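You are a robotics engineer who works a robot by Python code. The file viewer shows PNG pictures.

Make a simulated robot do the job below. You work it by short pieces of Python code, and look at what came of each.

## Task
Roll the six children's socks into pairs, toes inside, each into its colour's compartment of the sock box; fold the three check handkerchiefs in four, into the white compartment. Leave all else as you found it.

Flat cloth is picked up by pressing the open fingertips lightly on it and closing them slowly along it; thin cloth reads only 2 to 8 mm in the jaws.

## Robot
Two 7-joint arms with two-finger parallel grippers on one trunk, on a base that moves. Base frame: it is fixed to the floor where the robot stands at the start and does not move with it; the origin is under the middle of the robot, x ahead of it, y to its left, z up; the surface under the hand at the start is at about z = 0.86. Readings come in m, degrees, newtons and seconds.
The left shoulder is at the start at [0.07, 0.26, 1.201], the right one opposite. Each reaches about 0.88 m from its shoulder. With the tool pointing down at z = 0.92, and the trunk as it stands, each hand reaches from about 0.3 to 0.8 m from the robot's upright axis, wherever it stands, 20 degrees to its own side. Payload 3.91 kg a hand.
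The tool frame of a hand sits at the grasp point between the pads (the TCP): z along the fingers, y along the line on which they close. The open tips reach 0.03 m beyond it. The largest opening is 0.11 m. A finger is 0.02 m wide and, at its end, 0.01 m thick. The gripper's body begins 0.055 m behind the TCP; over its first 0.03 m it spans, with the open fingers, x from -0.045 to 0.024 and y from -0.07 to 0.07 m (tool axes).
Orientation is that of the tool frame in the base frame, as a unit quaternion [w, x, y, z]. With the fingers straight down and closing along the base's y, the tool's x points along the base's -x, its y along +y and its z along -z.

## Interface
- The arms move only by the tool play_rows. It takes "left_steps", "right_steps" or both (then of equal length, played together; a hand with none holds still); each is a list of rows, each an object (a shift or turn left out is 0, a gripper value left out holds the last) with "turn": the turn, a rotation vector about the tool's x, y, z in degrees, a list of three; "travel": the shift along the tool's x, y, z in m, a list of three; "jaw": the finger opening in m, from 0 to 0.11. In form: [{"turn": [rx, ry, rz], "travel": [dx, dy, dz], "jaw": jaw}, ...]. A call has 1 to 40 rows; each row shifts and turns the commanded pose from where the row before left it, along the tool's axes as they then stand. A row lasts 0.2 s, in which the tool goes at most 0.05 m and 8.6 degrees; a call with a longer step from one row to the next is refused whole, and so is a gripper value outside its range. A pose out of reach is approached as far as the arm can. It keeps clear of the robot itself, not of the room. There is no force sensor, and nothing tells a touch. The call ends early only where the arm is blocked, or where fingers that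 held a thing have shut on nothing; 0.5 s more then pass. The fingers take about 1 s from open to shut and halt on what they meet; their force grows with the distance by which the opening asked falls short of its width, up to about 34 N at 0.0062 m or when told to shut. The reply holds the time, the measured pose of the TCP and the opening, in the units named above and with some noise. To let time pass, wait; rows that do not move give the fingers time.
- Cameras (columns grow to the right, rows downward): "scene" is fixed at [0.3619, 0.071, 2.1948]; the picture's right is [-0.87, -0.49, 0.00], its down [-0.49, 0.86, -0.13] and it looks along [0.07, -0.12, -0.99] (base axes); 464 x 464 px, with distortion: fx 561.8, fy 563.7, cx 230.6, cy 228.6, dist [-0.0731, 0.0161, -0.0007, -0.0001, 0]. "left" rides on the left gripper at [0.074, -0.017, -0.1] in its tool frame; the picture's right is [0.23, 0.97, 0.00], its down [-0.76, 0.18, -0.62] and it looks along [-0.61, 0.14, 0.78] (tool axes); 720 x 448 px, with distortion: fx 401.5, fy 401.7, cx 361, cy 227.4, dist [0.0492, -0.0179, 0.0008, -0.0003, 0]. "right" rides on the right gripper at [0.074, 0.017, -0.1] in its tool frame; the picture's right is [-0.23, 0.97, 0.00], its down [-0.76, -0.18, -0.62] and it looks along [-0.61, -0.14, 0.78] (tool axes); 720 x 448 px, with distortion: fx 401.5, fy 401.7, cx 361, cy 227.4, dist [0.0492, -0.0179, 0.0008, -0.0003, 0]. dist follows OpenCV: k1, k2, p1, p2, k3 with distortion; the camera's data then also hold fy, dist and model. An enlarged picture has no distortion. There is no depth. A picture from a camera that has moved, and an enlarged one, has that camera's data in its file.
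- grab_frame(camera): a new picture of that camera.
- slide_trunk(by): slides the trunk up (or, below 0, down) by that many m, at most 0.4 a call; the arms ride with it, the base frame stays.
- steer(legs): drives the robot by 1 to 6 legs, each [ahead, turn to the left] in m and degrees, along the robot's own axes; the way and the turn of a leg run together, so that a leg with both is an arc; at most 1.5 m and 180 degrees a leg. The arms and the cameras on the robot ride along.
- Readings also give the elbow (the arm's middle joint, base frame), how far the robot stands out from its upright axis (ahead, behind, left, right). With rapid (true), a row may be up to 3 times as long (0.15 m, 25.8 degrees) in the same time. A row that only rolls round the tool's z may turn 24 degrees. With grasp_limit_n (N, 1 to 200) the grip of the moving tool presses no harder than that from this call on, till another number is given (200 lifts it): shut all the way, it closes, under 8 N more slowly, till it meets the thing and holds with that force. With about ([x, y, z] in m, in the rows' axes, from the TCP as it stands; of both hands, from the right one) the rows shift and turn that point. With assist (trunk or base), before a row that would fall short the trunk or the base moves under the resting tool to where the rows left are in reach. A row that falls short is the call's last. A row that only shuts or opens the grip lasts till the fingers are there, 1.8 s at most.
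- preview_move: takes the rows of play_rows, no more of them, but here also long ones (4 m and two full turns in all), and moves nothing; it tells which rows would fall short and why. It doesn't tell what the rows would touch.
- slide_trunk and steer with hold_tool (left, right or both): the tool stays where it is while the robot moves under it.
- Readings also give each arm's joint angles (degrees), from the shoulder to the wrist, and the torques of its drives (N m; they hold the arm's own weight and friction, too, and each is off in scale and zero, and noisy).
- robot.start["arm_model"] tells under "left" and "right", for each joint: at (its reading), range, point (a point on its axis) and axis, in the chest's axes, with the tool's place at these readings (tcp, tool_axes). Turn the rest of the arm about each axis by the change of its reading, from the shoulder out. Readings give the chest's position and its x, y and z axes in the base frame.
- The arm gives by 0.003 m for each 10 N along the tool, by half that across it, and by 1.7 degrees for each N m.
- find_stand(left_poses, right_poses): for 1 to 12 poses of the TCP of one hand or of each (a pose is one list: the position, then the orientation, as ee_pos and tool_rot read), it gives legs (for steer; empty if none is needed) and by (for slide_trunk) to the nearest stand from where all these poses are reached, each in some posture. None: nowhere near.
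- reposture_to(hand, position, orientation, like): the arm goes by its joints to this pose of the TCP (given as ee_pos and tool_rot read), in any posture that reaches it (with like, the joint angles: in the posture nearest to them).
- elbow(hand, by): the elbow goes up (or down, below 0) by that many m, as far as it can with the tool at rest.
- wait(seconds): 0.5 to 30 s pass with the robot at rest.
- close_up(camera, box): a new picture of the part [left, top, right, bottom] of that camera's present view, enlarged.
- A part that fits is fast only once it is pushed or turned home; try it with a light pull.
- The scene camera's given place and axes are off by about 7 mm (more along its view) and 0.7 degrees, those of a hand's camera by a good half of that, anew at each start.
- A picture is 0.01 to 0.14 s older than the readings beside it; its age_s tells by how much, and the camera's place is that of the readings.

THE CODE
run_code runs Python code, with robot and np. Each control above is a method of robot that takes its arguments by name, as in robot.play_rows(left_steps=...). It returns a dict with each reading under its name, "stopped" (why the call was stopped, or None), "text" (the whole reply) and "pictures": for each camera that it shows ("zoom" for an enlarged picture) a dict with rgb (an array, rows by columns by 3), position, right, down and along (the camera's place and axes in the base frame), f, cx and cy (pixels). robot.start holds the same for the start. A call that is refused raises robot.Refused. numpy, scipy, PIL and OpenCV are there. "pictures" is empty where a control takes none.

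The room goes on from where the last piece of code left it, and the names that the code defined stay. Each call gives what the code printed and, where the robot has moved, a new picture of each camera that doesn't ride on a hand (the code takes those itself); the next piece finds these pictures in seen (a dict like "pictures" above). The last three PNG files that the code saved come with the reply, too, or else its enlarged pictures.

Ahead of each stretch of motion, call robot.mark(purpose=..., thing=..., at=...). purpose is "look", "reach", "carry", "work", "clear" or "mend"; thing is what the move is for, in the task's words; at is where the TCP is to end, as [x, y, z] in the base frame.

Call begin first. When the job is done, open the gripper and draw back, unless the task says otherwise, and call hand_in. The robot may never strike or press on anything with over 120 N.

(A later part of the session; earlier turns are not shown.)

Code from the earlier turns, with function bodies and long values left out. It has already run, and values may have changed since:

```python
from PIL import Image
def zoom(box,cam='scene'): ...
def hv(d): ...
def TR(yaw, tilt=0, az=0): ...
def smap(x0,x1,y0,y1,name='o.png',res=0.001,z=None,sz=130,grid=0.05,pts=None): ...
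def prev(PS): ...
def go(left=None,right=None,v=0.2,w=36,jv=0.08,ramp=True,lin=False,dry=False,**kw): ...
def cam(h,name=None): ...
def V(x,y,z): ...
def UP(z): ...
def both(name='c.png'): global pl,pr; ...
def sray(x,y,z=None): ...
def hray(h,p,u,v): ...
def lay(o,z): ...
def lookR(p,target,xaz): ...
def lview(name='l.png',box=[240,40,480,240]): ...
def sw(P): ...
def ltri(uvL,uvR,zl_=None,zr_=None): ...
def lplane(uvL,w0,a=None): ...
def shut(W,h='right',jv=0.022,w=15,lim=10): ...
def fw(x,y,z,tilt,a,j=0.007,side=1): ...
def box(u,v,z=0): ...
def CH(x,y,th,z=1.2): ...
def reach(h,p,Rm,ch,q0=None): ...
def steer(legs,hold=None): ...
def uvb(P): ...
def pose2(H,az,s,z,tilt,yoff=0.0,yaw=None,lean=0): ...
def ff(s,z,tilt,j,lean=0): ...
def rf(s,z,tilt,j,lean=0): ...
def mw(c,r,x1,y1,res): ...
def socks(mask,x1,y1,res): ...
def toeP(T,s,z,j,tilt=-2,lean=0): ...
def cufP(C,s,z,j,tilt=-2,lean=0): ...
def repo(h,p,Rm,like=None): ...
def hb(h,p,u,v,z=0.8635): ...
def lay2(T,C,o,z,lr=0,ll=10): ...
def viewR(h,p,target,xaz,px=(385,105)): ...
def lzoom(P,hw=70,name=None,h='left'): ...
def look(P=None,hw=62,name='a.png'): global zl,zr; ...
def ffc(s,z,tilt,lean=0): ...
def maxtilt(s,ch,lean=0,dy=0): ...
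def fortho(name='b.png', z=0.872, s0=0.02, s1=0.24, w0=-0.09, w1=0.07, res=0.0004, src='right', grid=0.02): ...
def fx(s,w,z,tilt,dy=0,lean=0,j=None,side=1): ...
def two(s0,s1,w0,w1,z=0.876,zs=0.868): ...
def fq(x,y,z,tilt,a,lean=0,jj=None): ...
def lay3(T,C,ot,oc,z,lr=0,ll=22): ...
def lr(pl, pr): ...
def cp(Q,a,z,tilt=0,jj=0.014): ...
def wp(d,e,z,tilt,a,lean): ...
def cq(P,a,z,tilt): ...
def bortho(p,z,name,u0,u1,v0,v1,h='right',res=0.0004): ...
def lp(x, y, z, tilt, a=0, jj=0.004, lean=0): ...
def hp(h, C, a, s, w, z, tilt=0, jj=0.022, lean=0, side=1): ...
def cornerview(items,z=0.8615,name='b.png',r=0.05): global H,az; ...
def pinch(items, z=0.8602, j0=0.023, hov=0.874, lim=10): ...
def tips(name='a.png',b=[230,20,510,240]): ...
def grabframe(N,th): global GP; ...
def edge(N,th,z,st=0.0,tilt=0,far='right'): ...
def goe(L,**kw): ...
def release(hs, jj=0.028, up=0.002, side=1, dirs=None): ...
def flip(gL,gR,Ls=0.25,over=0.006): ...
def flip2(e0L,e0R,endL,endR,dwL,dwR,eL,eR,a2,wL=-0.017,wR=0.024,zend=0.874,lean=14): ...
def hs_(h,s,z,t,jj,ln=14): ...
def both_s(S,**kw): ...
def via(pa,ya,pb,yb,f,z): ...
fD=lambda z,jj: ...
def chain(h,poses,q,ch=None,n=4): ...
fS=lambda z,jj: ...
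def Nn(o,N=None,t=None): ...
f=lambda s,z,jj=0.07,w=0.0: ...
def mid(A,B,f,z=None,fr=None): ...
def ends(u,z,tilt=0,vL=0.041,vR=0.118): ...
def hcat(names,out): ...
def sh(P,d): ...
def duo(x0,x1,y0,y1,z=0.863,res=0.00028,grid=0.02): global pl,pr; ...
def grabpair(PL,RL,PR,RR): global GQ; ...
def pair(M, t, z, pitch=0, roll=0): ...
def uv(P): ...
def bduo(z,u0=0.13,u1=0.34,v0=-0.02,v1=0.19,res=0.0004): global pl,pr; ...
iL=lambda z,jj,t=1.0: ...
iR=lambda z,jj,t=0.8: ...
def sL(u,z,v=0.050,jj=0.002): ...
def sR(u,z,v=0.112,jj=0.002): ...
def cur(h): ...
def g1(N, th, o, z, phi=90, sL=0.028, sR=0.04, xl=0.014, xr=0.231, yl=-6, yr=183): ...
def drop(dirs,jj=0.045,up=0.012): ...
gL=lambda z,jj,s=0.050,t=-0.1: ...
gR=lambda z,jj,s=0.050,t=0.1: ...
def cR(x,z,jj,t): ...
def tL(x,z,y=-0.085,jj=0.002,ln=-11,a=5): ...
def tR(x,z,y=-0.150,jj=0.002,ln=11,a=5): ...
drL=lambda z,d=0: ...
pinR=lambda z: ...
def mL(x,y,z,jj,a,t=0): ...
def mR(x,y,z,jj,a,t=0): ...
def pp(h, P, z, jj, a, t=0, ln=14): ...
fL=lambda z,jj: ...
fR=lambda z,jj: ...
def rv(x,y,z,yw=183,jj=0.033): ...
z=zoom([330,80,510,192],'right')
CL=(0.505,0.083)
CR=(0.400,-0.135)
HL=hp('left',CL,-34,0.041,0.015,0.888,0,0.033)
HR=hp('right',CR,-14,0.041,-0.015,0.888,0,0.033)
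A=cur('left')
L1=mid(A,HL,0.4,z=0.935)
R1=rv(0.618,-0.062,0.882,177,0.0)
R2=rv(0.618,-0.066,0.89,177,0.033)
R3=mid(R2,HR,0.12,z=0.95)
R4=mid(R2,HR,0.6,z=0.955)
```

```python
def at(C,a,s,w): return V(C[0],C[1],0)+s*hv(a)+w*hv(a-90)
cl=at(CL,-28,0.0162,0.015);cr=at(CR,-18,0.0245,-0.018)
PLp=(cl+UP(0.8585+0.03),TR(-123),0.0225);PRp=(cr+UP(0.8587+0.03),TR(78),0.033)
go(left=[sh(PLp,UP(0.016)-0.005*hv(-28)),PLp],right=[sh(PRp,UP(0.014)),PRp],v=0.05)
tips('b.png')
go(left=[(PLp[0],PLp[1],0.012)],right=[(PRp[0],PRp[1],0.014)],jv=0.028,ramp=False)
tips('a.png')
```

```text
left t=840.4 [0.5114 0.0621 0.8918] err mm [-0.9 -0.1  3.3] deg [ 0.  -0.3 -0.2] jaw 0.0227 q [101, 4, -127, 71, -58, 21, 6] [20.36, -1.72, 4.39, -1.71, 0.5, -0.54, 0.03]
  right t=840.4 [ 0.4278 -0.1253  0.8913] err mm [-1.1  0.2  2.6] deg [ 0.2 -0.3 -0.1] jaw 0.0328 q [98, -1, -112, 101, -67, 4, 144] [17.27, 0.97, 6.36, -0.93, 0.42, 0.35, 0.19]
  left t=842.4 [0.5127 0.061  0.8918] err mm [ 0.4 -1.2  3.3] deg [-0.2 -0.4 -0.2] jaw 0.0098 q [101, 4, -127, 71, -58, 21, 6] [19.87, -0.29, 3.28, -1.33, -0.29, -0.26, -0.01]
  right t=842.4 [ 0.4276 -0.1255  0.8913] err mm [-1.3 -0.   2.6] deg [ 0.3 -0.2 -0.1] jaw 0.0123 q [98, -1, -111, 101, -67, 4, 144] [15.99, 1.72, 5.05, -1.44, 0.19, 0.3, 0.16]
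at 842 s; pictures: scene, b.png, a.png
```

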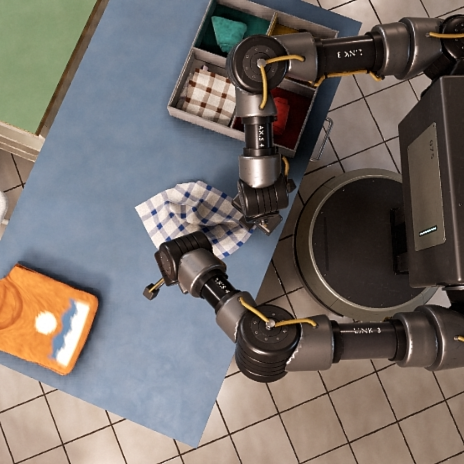

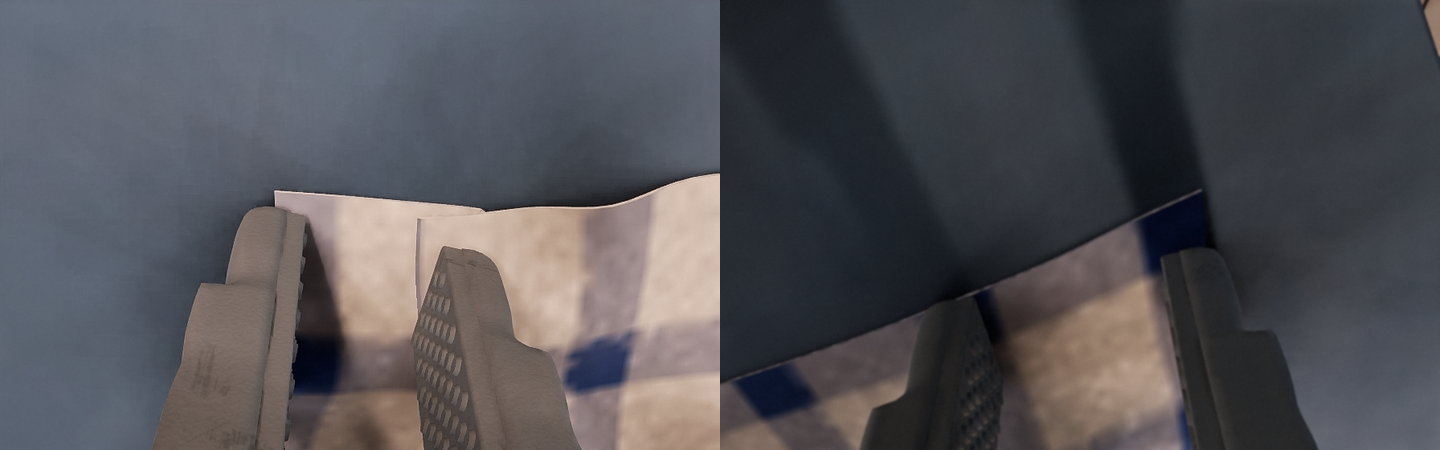

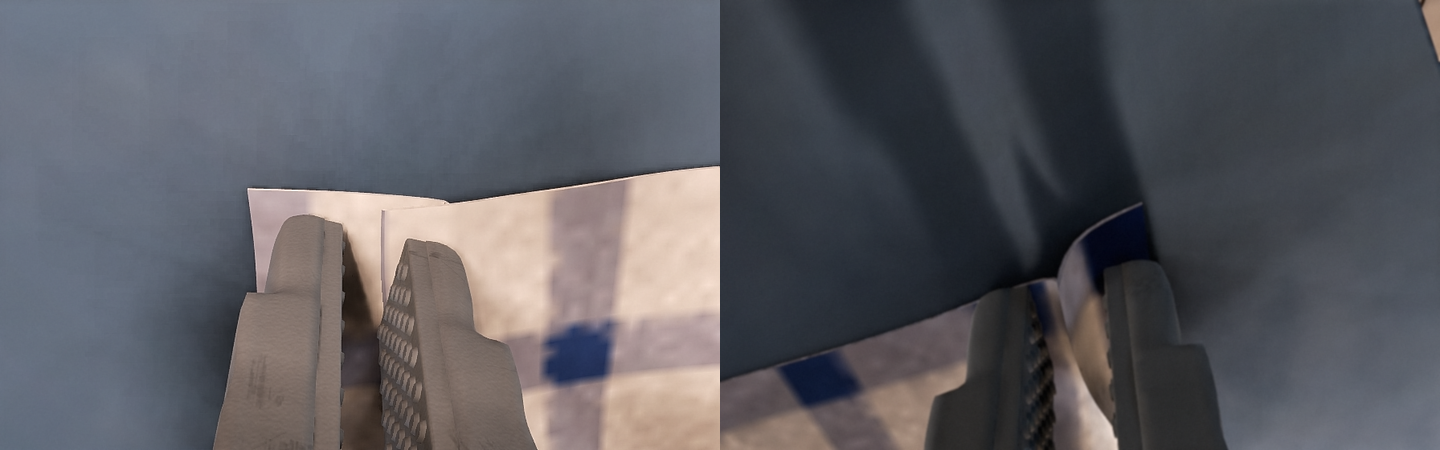

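```python
robot.mark(purpose='mend',thing='blue check handkerchief: spread the pleat at its left corner',at=[0.516,0.06,0.89])
def lv(s,z,jj,w=0.015): return (at(CL,-28,s,w)+UP(z+0.03),TR(-120),jj)
go(left=[lv(0.0162,0.8685,0.012),lv(0.0215,0.869,0.027)],right=[(PRp[0],PRp[1],0.004),(PRp[0],PRp[1],0.0)],v=0.05,jv=0.04,ramp=False)
tips('b.png')
cornerview([('left',CL,-28)],name='c.png')
```

```text
left t=844.1 [0.517  0.0595 0.8984] err mm [ 0.1 -0.2 -0.6] deg [-0.1  0.1  0.3] jaw 0.0266 q [101, 4, -126, 70, -60, 22, 8] [24.53, -0.83, 4.8, -2.51, 0.12, -0.35, -0.05]
  right t=844.1 [ 0.4282 -0.1253  0.8913] err mm [-0.7  0.2  2.6] deg [ 0.2  0.1 -0.2] jaw 0.002 q [98, -1, -111, 101, -67, 4, 144] [16.51, 1.8, 5.87, -1.38, 0.13, 0.04, 0.18]
at 844 s; pictures: scene, b.png, c.png
```

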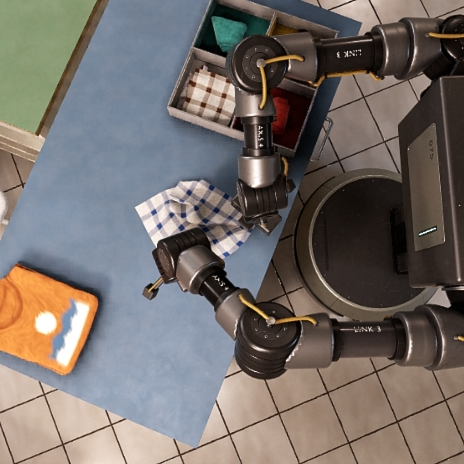

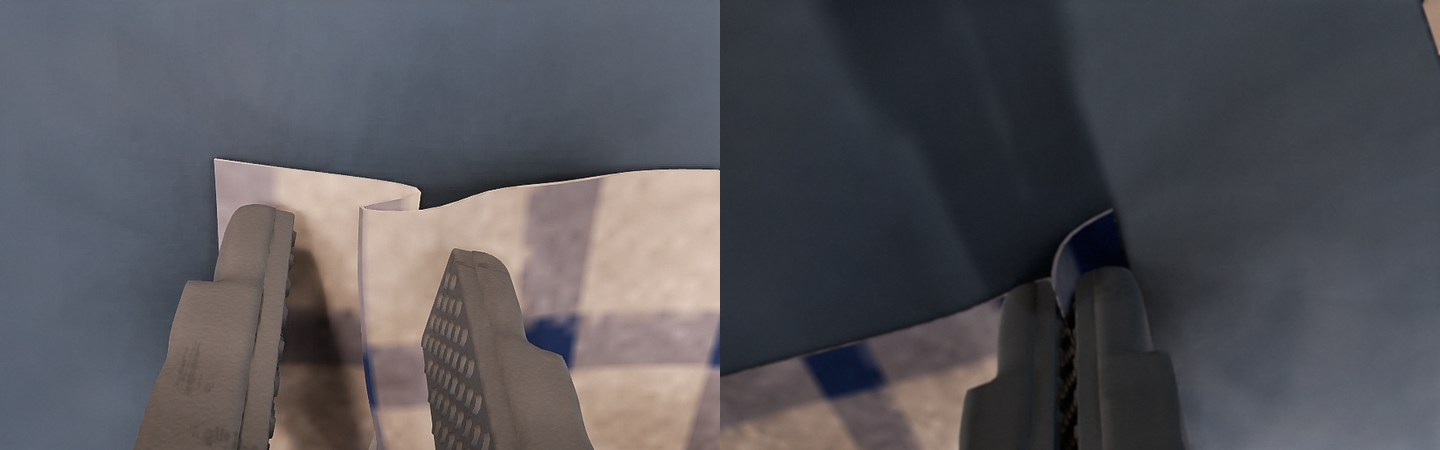

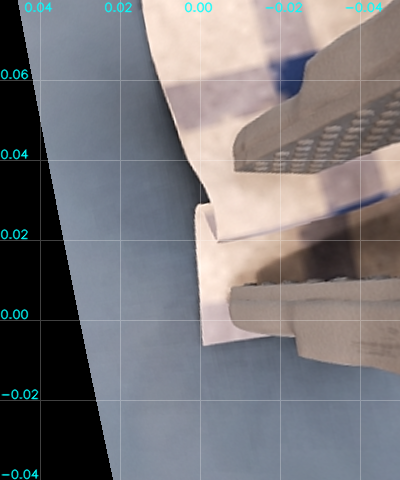

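```python
go(left=[lv(0.0228,0.8596,0.027)],v=0.04)
go(left=[lv(0.0228,0.8596,0.056)],jv=0.035,ramp=False)
tips('b.png',[180,20,560,260])
cornerview([('left',CL,-28)],name='c.png')
```

```text
left t=844.7 [0.5186 0.0593 0.8914] err mm [0.5 0.2 1.8] deg [-0.1  0.1  0.3] jaw 0.0266 q [100, 3, -127, 69, -59, 22, 8] [21.61, -0.94, 4.38, -2.17, 0.33, -0.67, -0.07]
  left t=847.1 [0.5188 0.0585 0.8914] err mm [ 0.7 -0.6  1.8] deg [ 0.4 -0.2 -0.2] jaw 0.0554 q [100, 3, -127, 69, -59, 22, 8] [21.53, -0.79, 4.0, -1.58, -0.01, -0.38, -0.01]
at 847 s; pictures: scene, b.png, c.png
```

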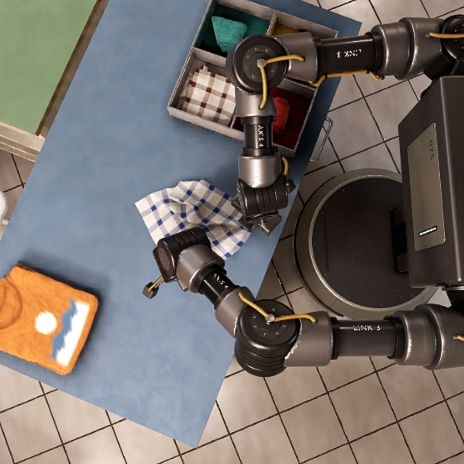

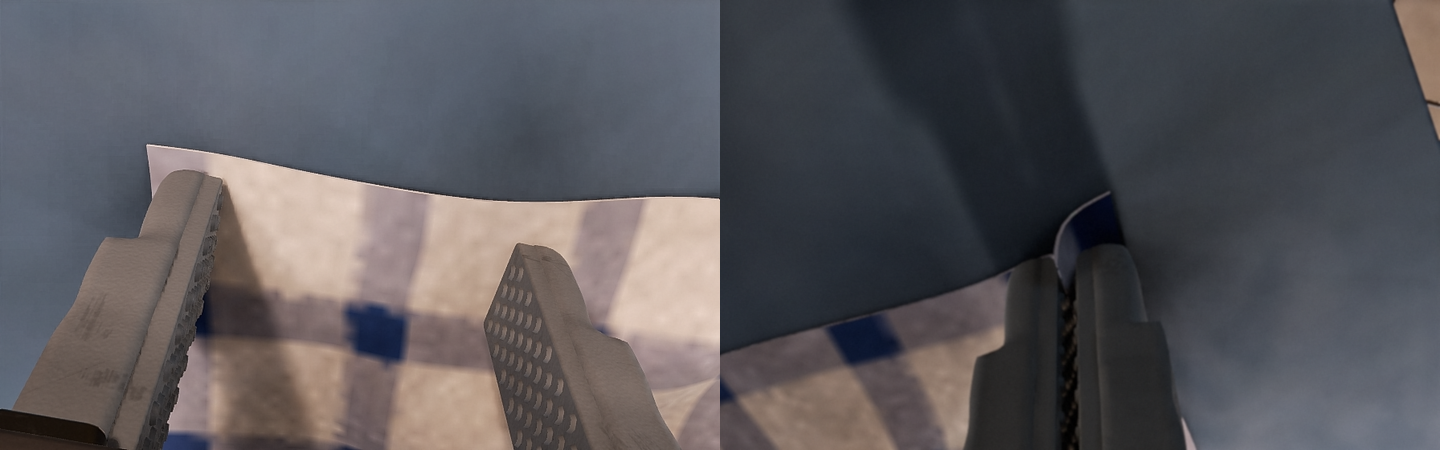

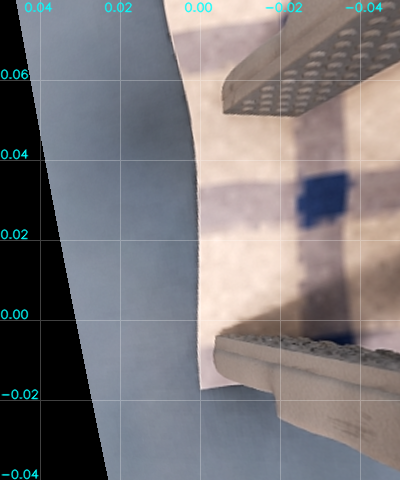

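```python
robot.mark(purpose='reach',thing='blue check handkerchief: near left corner',at=[0.506,0.066,0.89])
go(left=[lv(0.0215,0.872,0.056),lv(0.0088,0.872,0.033)],v=0.06,jv=0.06)
go(left=[lv(0.0088,0.8586,0.033)],v=0.04)
tips('b.png')
go(left=[lv(0.0088,0.8586,0.014)],jv=0.028,ramp=False)
tips('a.png')
```

```text
left t=848.4 [0.5053 0.0654 0.9013] err mm [-0.4 -0.2 -0.7] deg [-0.2 -0.1 -0.3] jaw 0.0328 q [102, 6, -126, 73, -60, 21, 8] [24.69, -0.6, 5.17, -2.07, -0.04, -0.4, -0.05]
  left t=849.2 [0.5059 0.0655 0.8913] err mm [ 0.2 -0.1  2.7] deg [-0.1 -0.1 -0.3] jaw 0.0328 q [100, 6, -126, 72, -59, 20, 8] [21.79, -0.18, 4.44, -0.85, 0.06, -0.33, 0.0]
  left t=851.0 [0.5059 0.0653 0.8913] err mm [ 0.2 -0.3  2.7] deg [0.1 0.1 0. ] jaw 0.0118 q [100, 6, -126, 72, -60, 20, 8] [20.24, -0.1, 3.92, -0.51, 0.15, -0.45, 0.01]
at 851 s; pictures: scene, b.png, a.png
```

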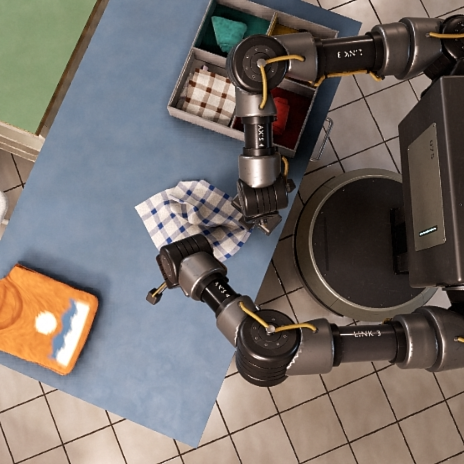

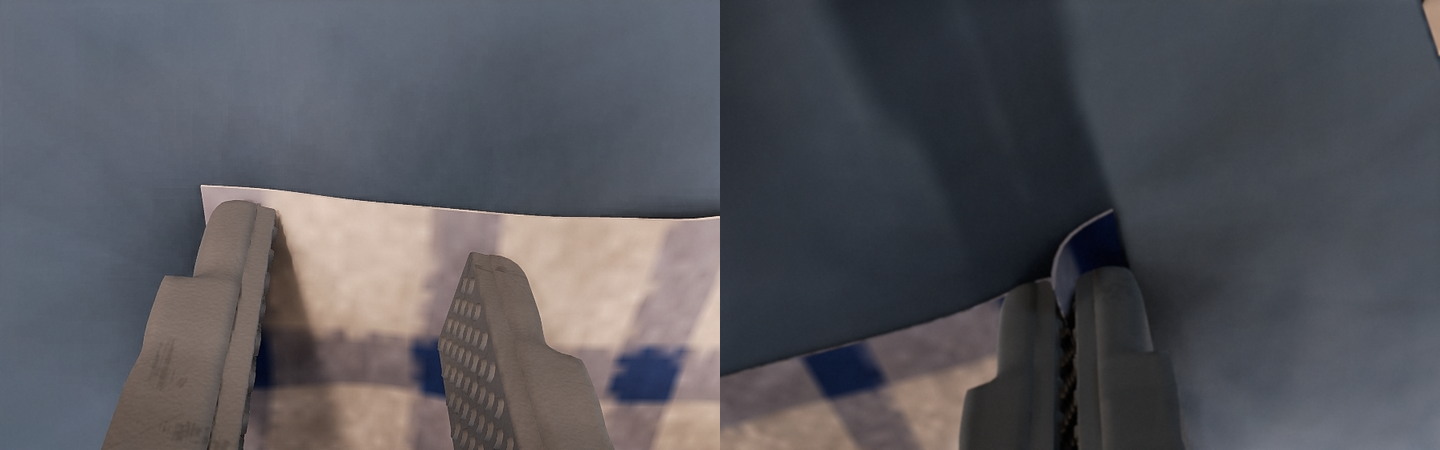

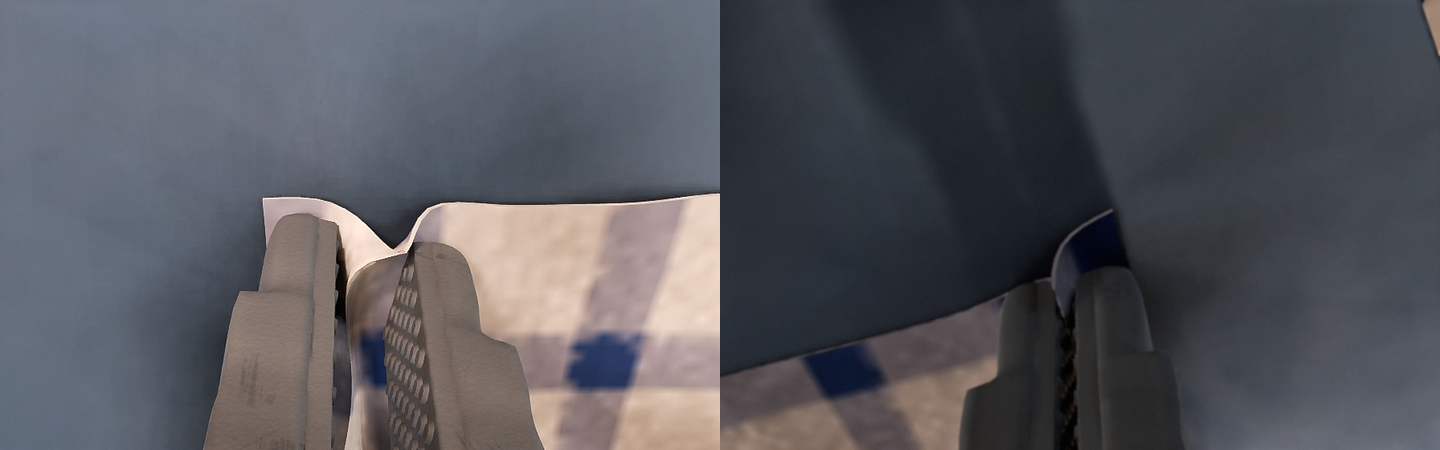

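```python
go(left=[lv(0.0088,0.8586,0.0)],jv=0.04,ramp=False)
robot.mark(purpose='work',thing='blue check handkerchief: first fold',at=[0.414,-0.18,1.13])
def gm(M,th,z,sep=0.217,yl=-6,yr=183):
    N=V(M[0],M[1],0)-(sep/2+0.014)*hv(th)
    return g1(N,th,0,z,90,0.041,0.041,0.014,0.014+sep,yl,yr)
N0=(0.40,-0.19);KW=dict(sL=0.041,sR=0.041)
LL=[gm((0.474,-0.033),-111.5,0.892,0.208,-8,189),gm((0.508,-0.05),-100,0.98,0.214,-6,186),gm((0.528,-0.09),-72,1.07),gm((0.528,-0.15),-35,1.103),g1(N0,-2,0.008,1.099,**KW)]
goe(LL,dry=True)
goe(LL[:1],v=0.1)
both('c.png')
```

```text
left t=852.0 [0.5055 0.0651 0.8913] err mm [-0.2 -0.5  2.7] deg [ 0.3 -0.2  0. ] jaw 0.002 q [100, 6, -126, 73, -59, 19, 9] [20.36, -0.76, 3.84, -1.59, 0.1, -0.38, -0.06]
19 every row is in reach
  left t=853.7 [0.5117 0.0632 0.9219] err mm [-0.4 -0.6 -0.1] deg [-0.1  0.2  0. ] jaw 0.002 q [103, 5, -124, 72, -62, 23, 8] [24.9, 0.12, 5.31, -1.88, -0.02, -0.38, -0.03]
  right t=853.7 [ 0.4353 -0.131   0.9219] err mm [-0.6 -1.2 -0.1] deg [-0.2 -0.1 -0.1] jaw 0.002 q [101, 0, -109, 103, -69, 7, 145] [19.27, 2.57, 7.69, -2.73, 0.16, 0.2, 0.14]
at 854 s; pictures: scene, c.png
```

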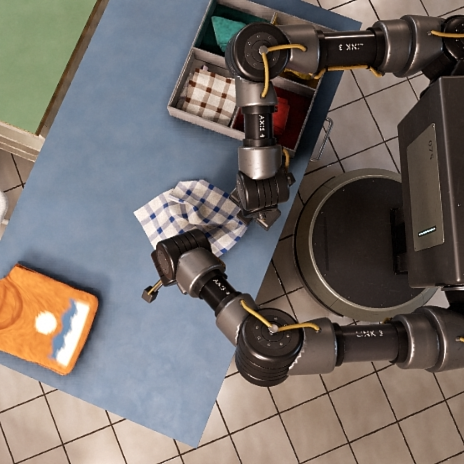

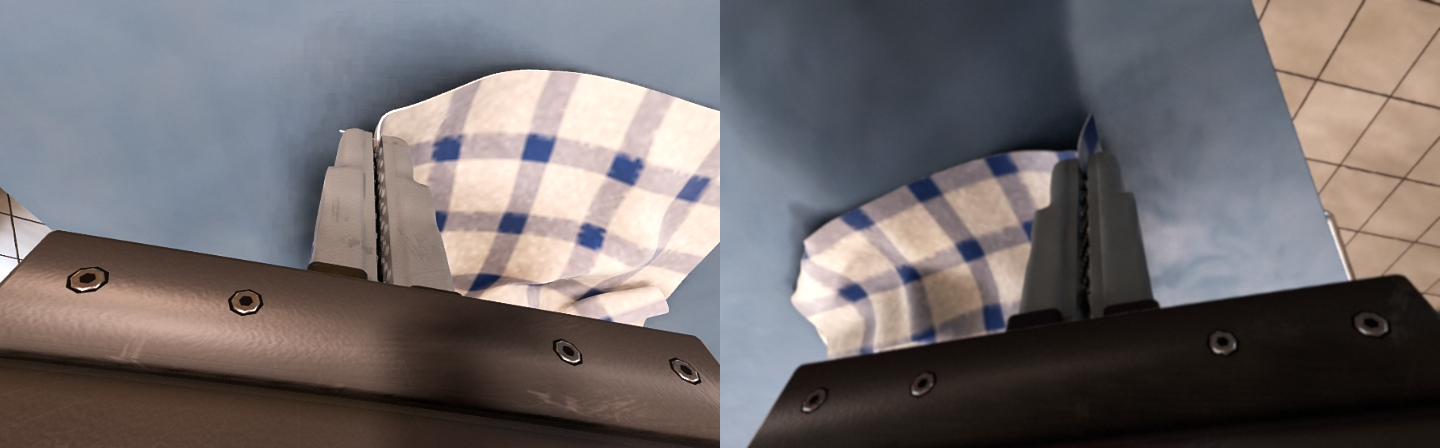

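```python
goe(LL[1:],v=0.16,w=32)
both('c.png')
tips('a.png',[230,20,510,300])
```

```text
left t=858.3 [ 0.414  -0.1823  1.129 ] err mm [-0.3  0.2  0. ] deg [-0.3  0.1 -0.1] jaw 0.002 q [127, -5, -97, 101, -71, 34, 161] [16.96, 4.89, 5.5, -3.01, 0.07, -0.39, -0.04]
  right t=858.3 [ 0.6301 -0.1905  1.1287] err mm [-1.  -0.4 -0.3] deg [-0.1  0.1 -0.1] jaw 0.002 q [129, 10, -129, 82, -65, 42, 7] [19.23, 2.09, 5.6, -5.92, 0.06, 0.02, 0.21]
at 860 s; pictures: scene, c.png, a.png
```

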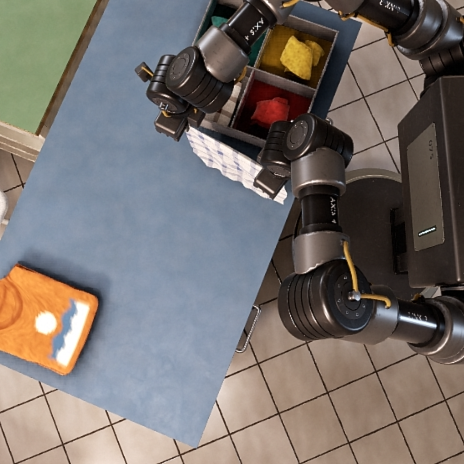

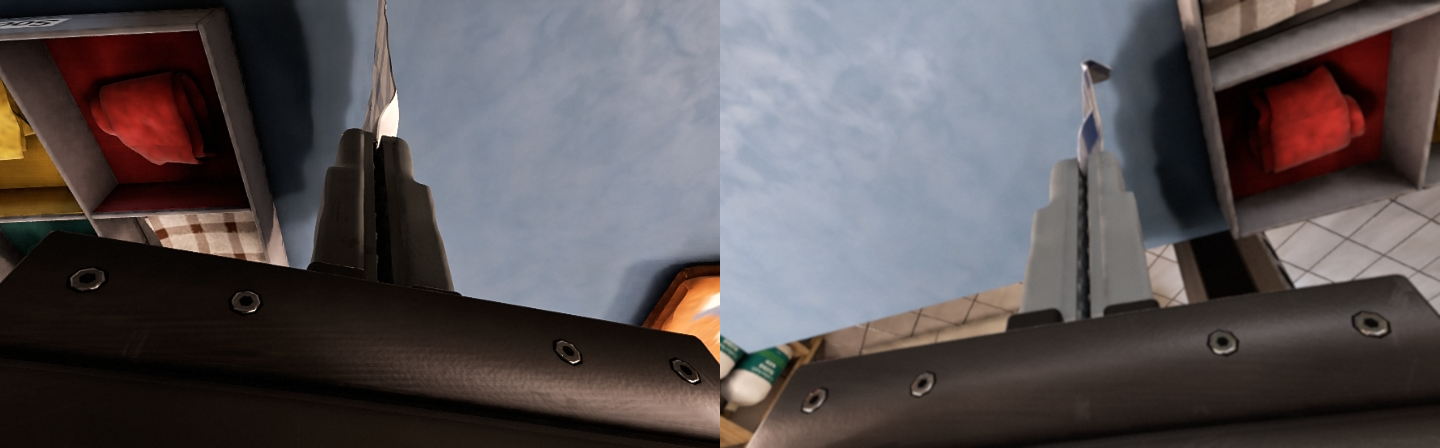

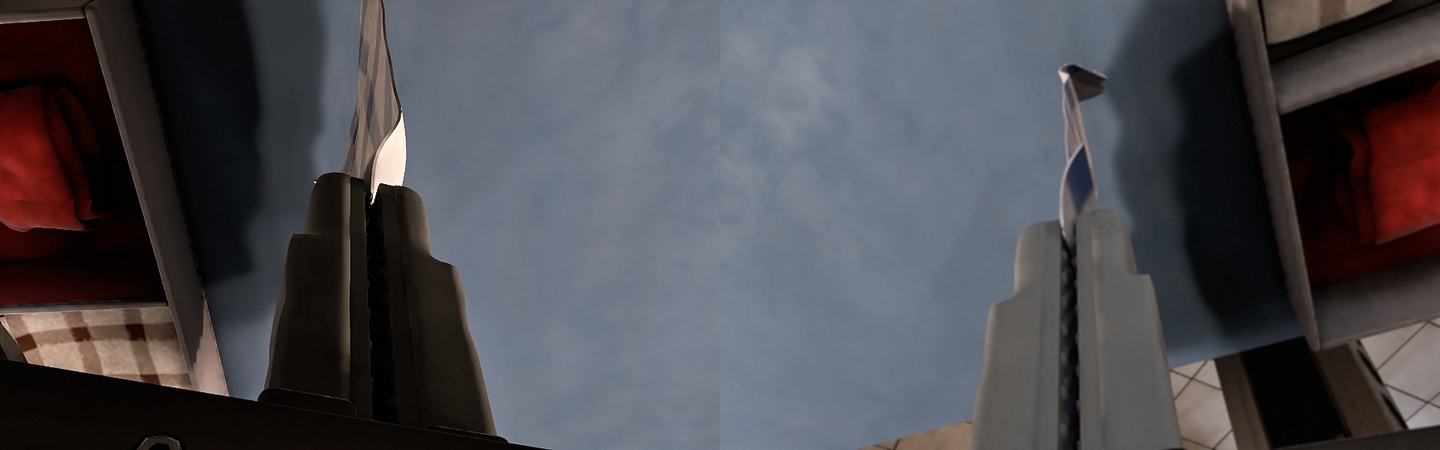

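```python
goe([g1(N0,-2,0.014,1.070,**KW),g1(N0,-2,0.058,1.027,**KW),g1(N0,-2,0.133,0.953,**KW)],v=0.1)
both('c.png')
F0=V(*N0,0)+0.25*hv(-2)
cornerview([('left',N0,88),('right',F0,88)],r=0.06)
```

```text
left t=862.4 [ 0.4184 -0.0579  0.9826] err mm [-0.2 -0.3 -0.4] deg [-0.2  0.2 -0.1] jaw 0.002 q [112, 7, -112, 107, -65, 16, 150] [20.87, 0.82, 6.35, -1.14, -0.08, -0.46, 0.04]
  right t=862.4 [ 0.6342 -0.066   0.9835] err mm [-1.3 -0.9  0.5] deg [ 0.1 -0.2  0.1] jaw 0.002 q [107, -9, -131, 50, -64, 40, 2] [23.65, 3.83, 3.02, -5.63, 0.32, -0.02, 0.19]
at 862 s; pictures: scene, b.png
```

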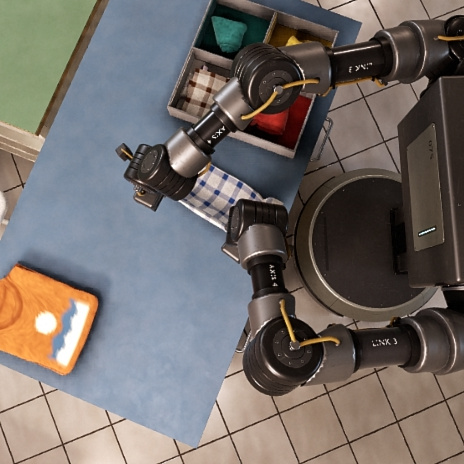

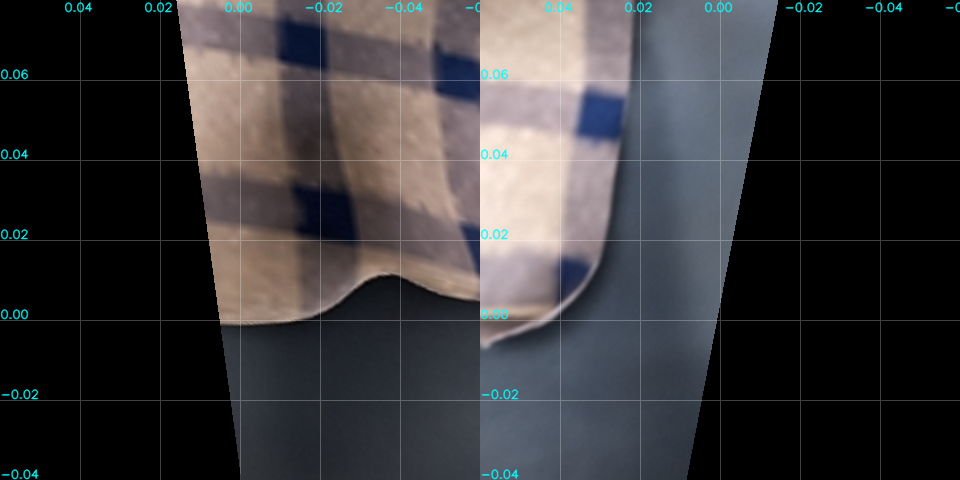

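```python
both('c.png')
duo(0.35,0.68,-0.25,-0.03,res=0.0004)
smap(0.33,0.70,-0.28,0.02,'m.png',res=0.0004,grid=0.02)
```

```text
at 862 s; pictures: c.png, b.png, m.png
```

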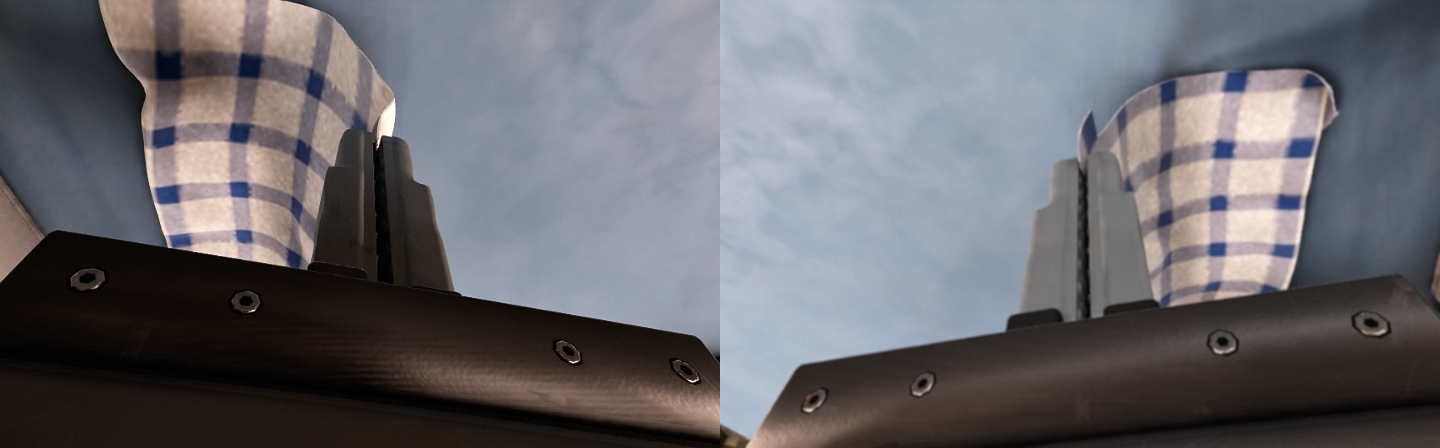

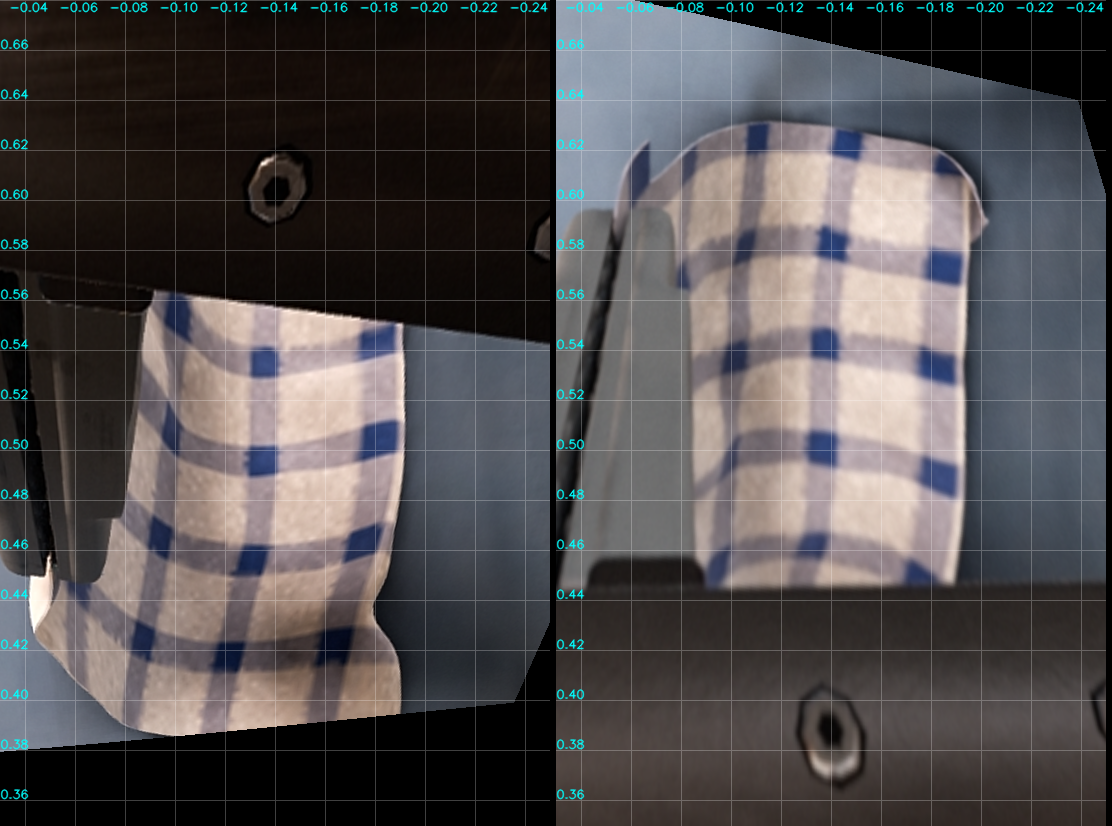

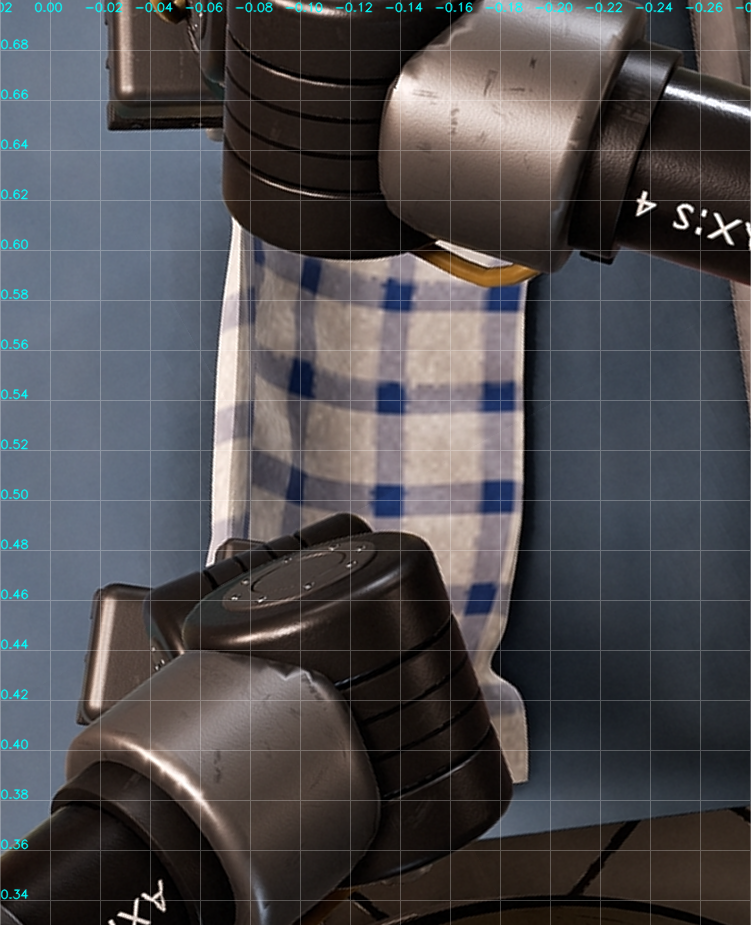

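```python
goe([g1(N0,-2,0.163,0.953,**KW)],v=0.08)
both('c.png')
duo(0.35,0.68,-0.23,-0.01,res=0.0004)
```

```text
left t=863.3 [ 0.4193 -0.0268  0.983 ] err mm [-0.4  0.8  0. ] deg [-0.3  0.1 -0.1] jaw 0.002 q [112, 11, -114, 106, -66, 16, 145] [21.1, -0.22, 6.27, -1.15, -0.06, -0.39, 0.07]
  right t=863.3 [ 0.6355 -0.0351  0.9828] err mm [-1.   0.1 -0.2] deg [ 0.  -0.2  0.3] jaw 0.002 q [104, -18, -142, 35, -62, 52, 0] [24.6, 4.0, 2.18, -6.83, 0.08, 0.06, 0.27]
at 863 s; pictures: scene, c.png, b.png
```

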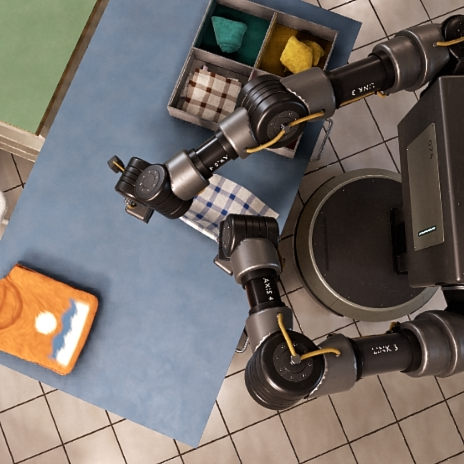

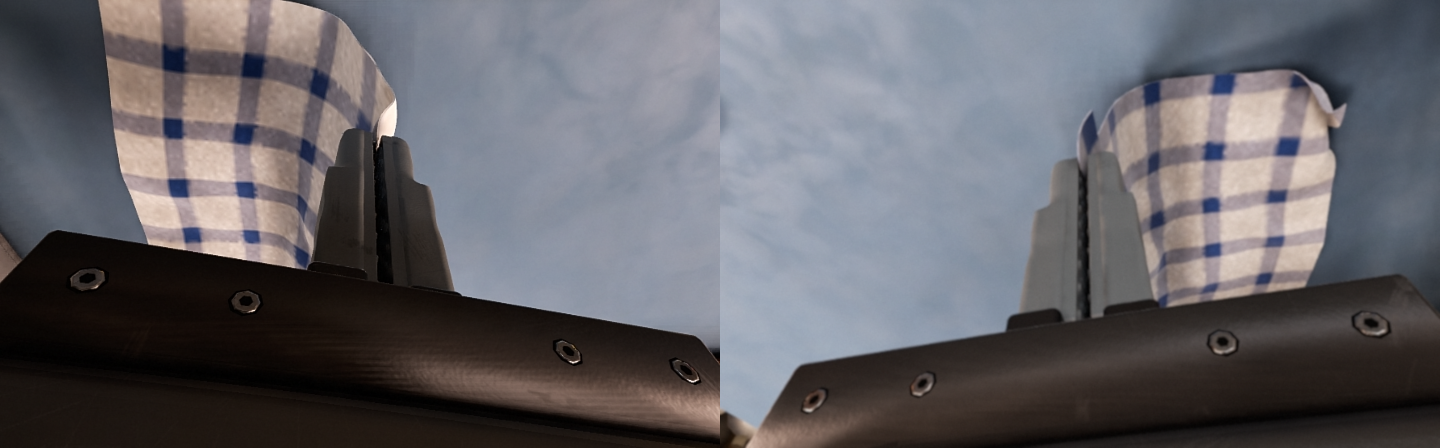

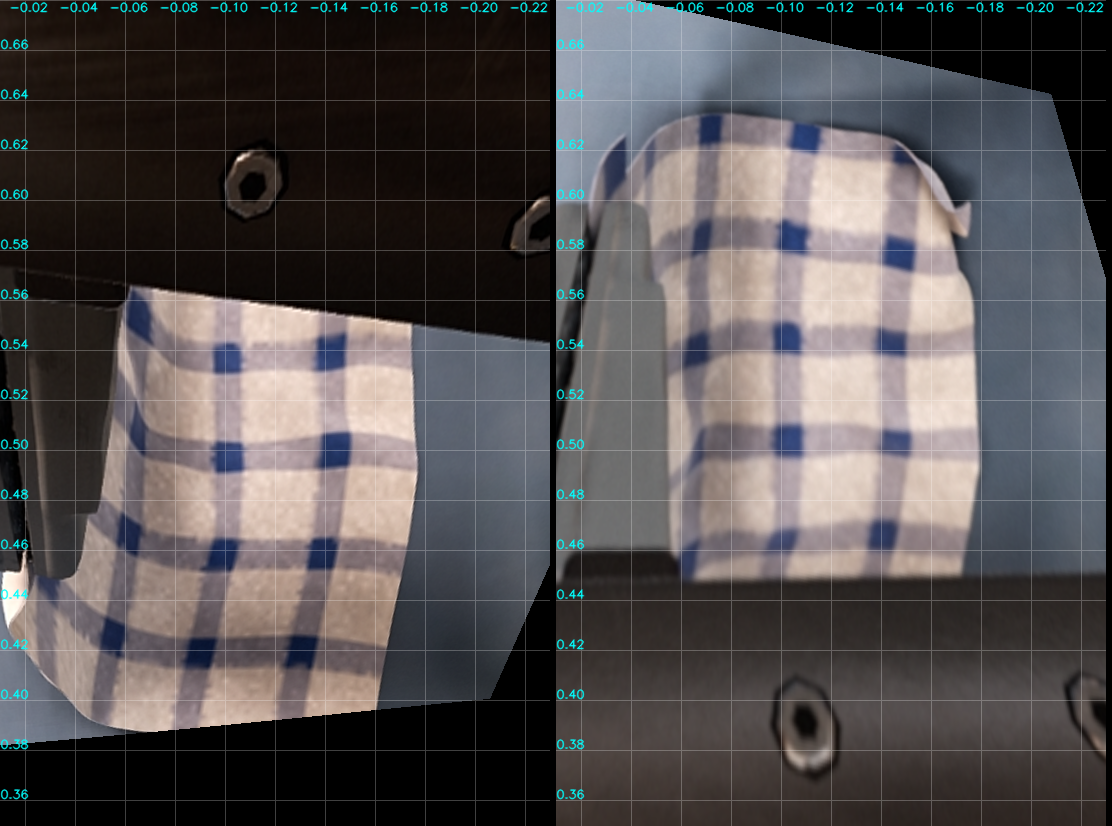

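```python
z=zoom([520,50,680,190],'right');Image.fromarray(z['rgb']).save('a.png')
smap(0.36,0.66,-0.22,0.0,'m.png',res=0.0003,grid=0.02)
```

```text
at 863 s; pictures: a.png, m.png
```

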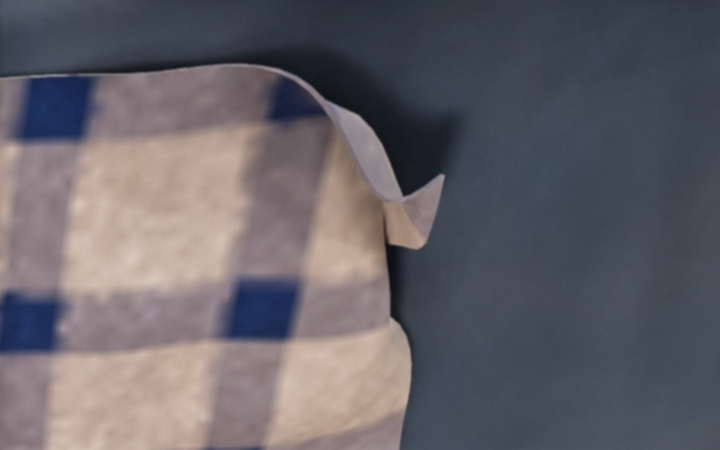

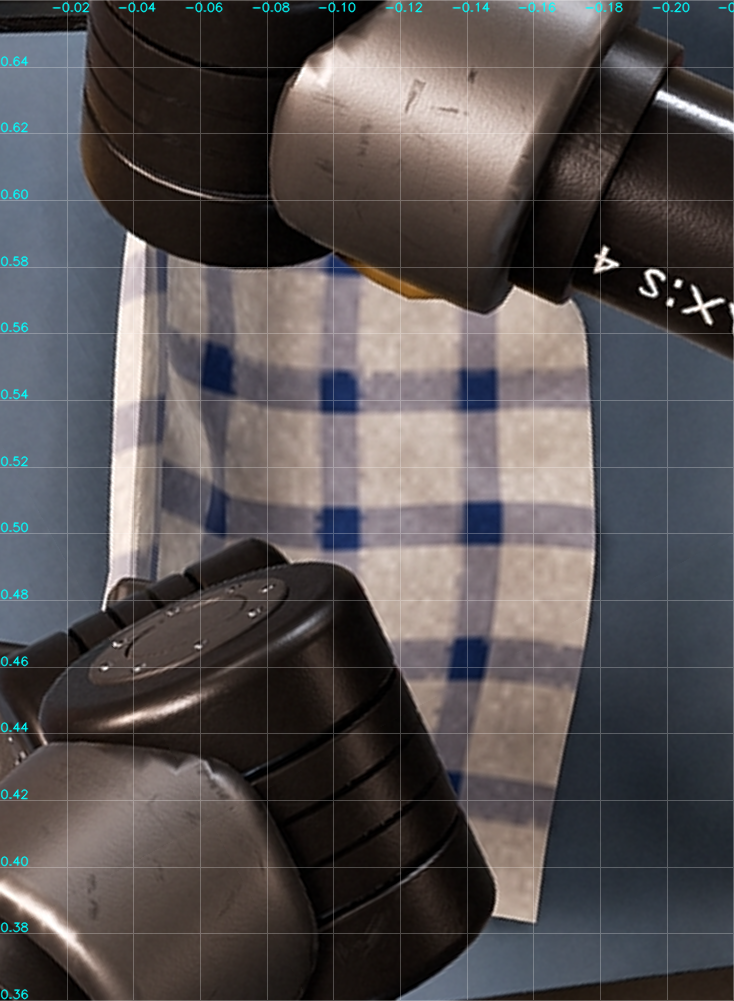

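```python
N1=(0.384,-0.163);th1=-4.5
goe([g1((0.391,-0.163),-3.5,0.086,0.937,65,**KW),g1((0.386,-0.163),th1,0.058,0.916,40,**KW),g1(N1,th1,0.044,0.893,20,**KW)],v=0.08)
both('c.png')
F1=V(*N1,0)+0.245*hv(th1)
cornerview([('left',N1,th1+90),('right',F1,th1+90)],r=0.05)
```

```text
left t=865.8 [ 0.4008 -0.1204  0.9232] err mm [-0.6 -0.2  0.2] deg [-0.5 -0.1  0.2] jaw 0.002 q [105, 0, -113, 109, -64, 7, 157] [19.87, 1.08, 6.25, -0.3, 0.03, -0.25, 0.02]
  right t=865.8 [ 0.6169 -0.1377  0.9232] err mm [-0.8 -0.4  0.2] deg [-0.1  0.1  0. ] jaw 0.002 q [103, 6, -121, 75, -64, 20, 12] [22.11, 1.62, 5.53, -3.48, 0.2, 0.11, 0.08]
at 866 s; pictures: scene, b.png
```

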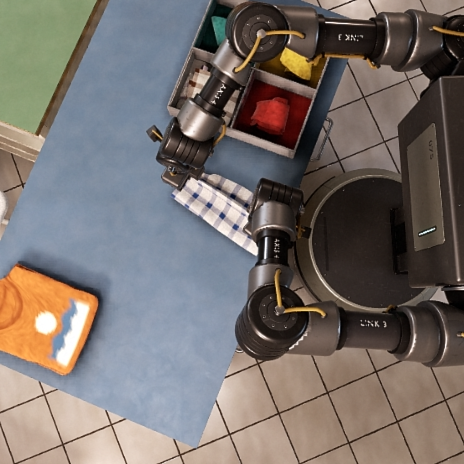

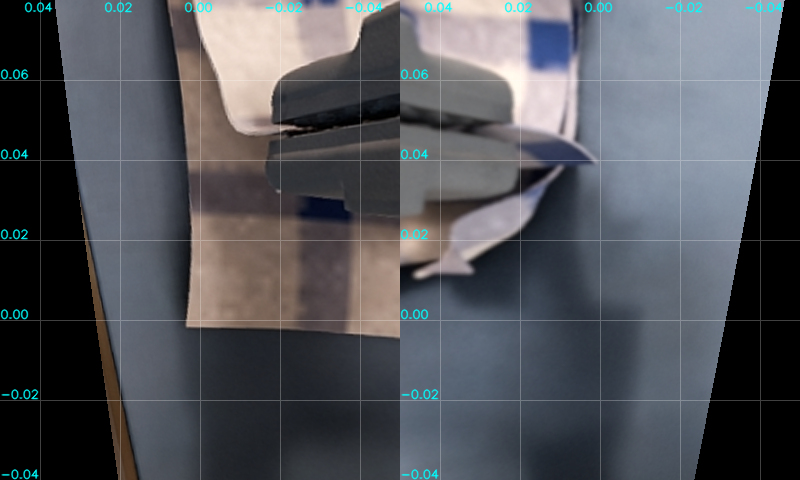

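```python
tips('a.png',[250,20,510,200])
z=zoom([310,50,470,190],'right');Image.fromarray(z['rgb']).save('b.png')
smap(0.36,0.66,-0.22,0.0,'m.png',res=0.0003,grid=0.02)
```

```text
at 866 s; pictures: a.png, b.png, m.png
```

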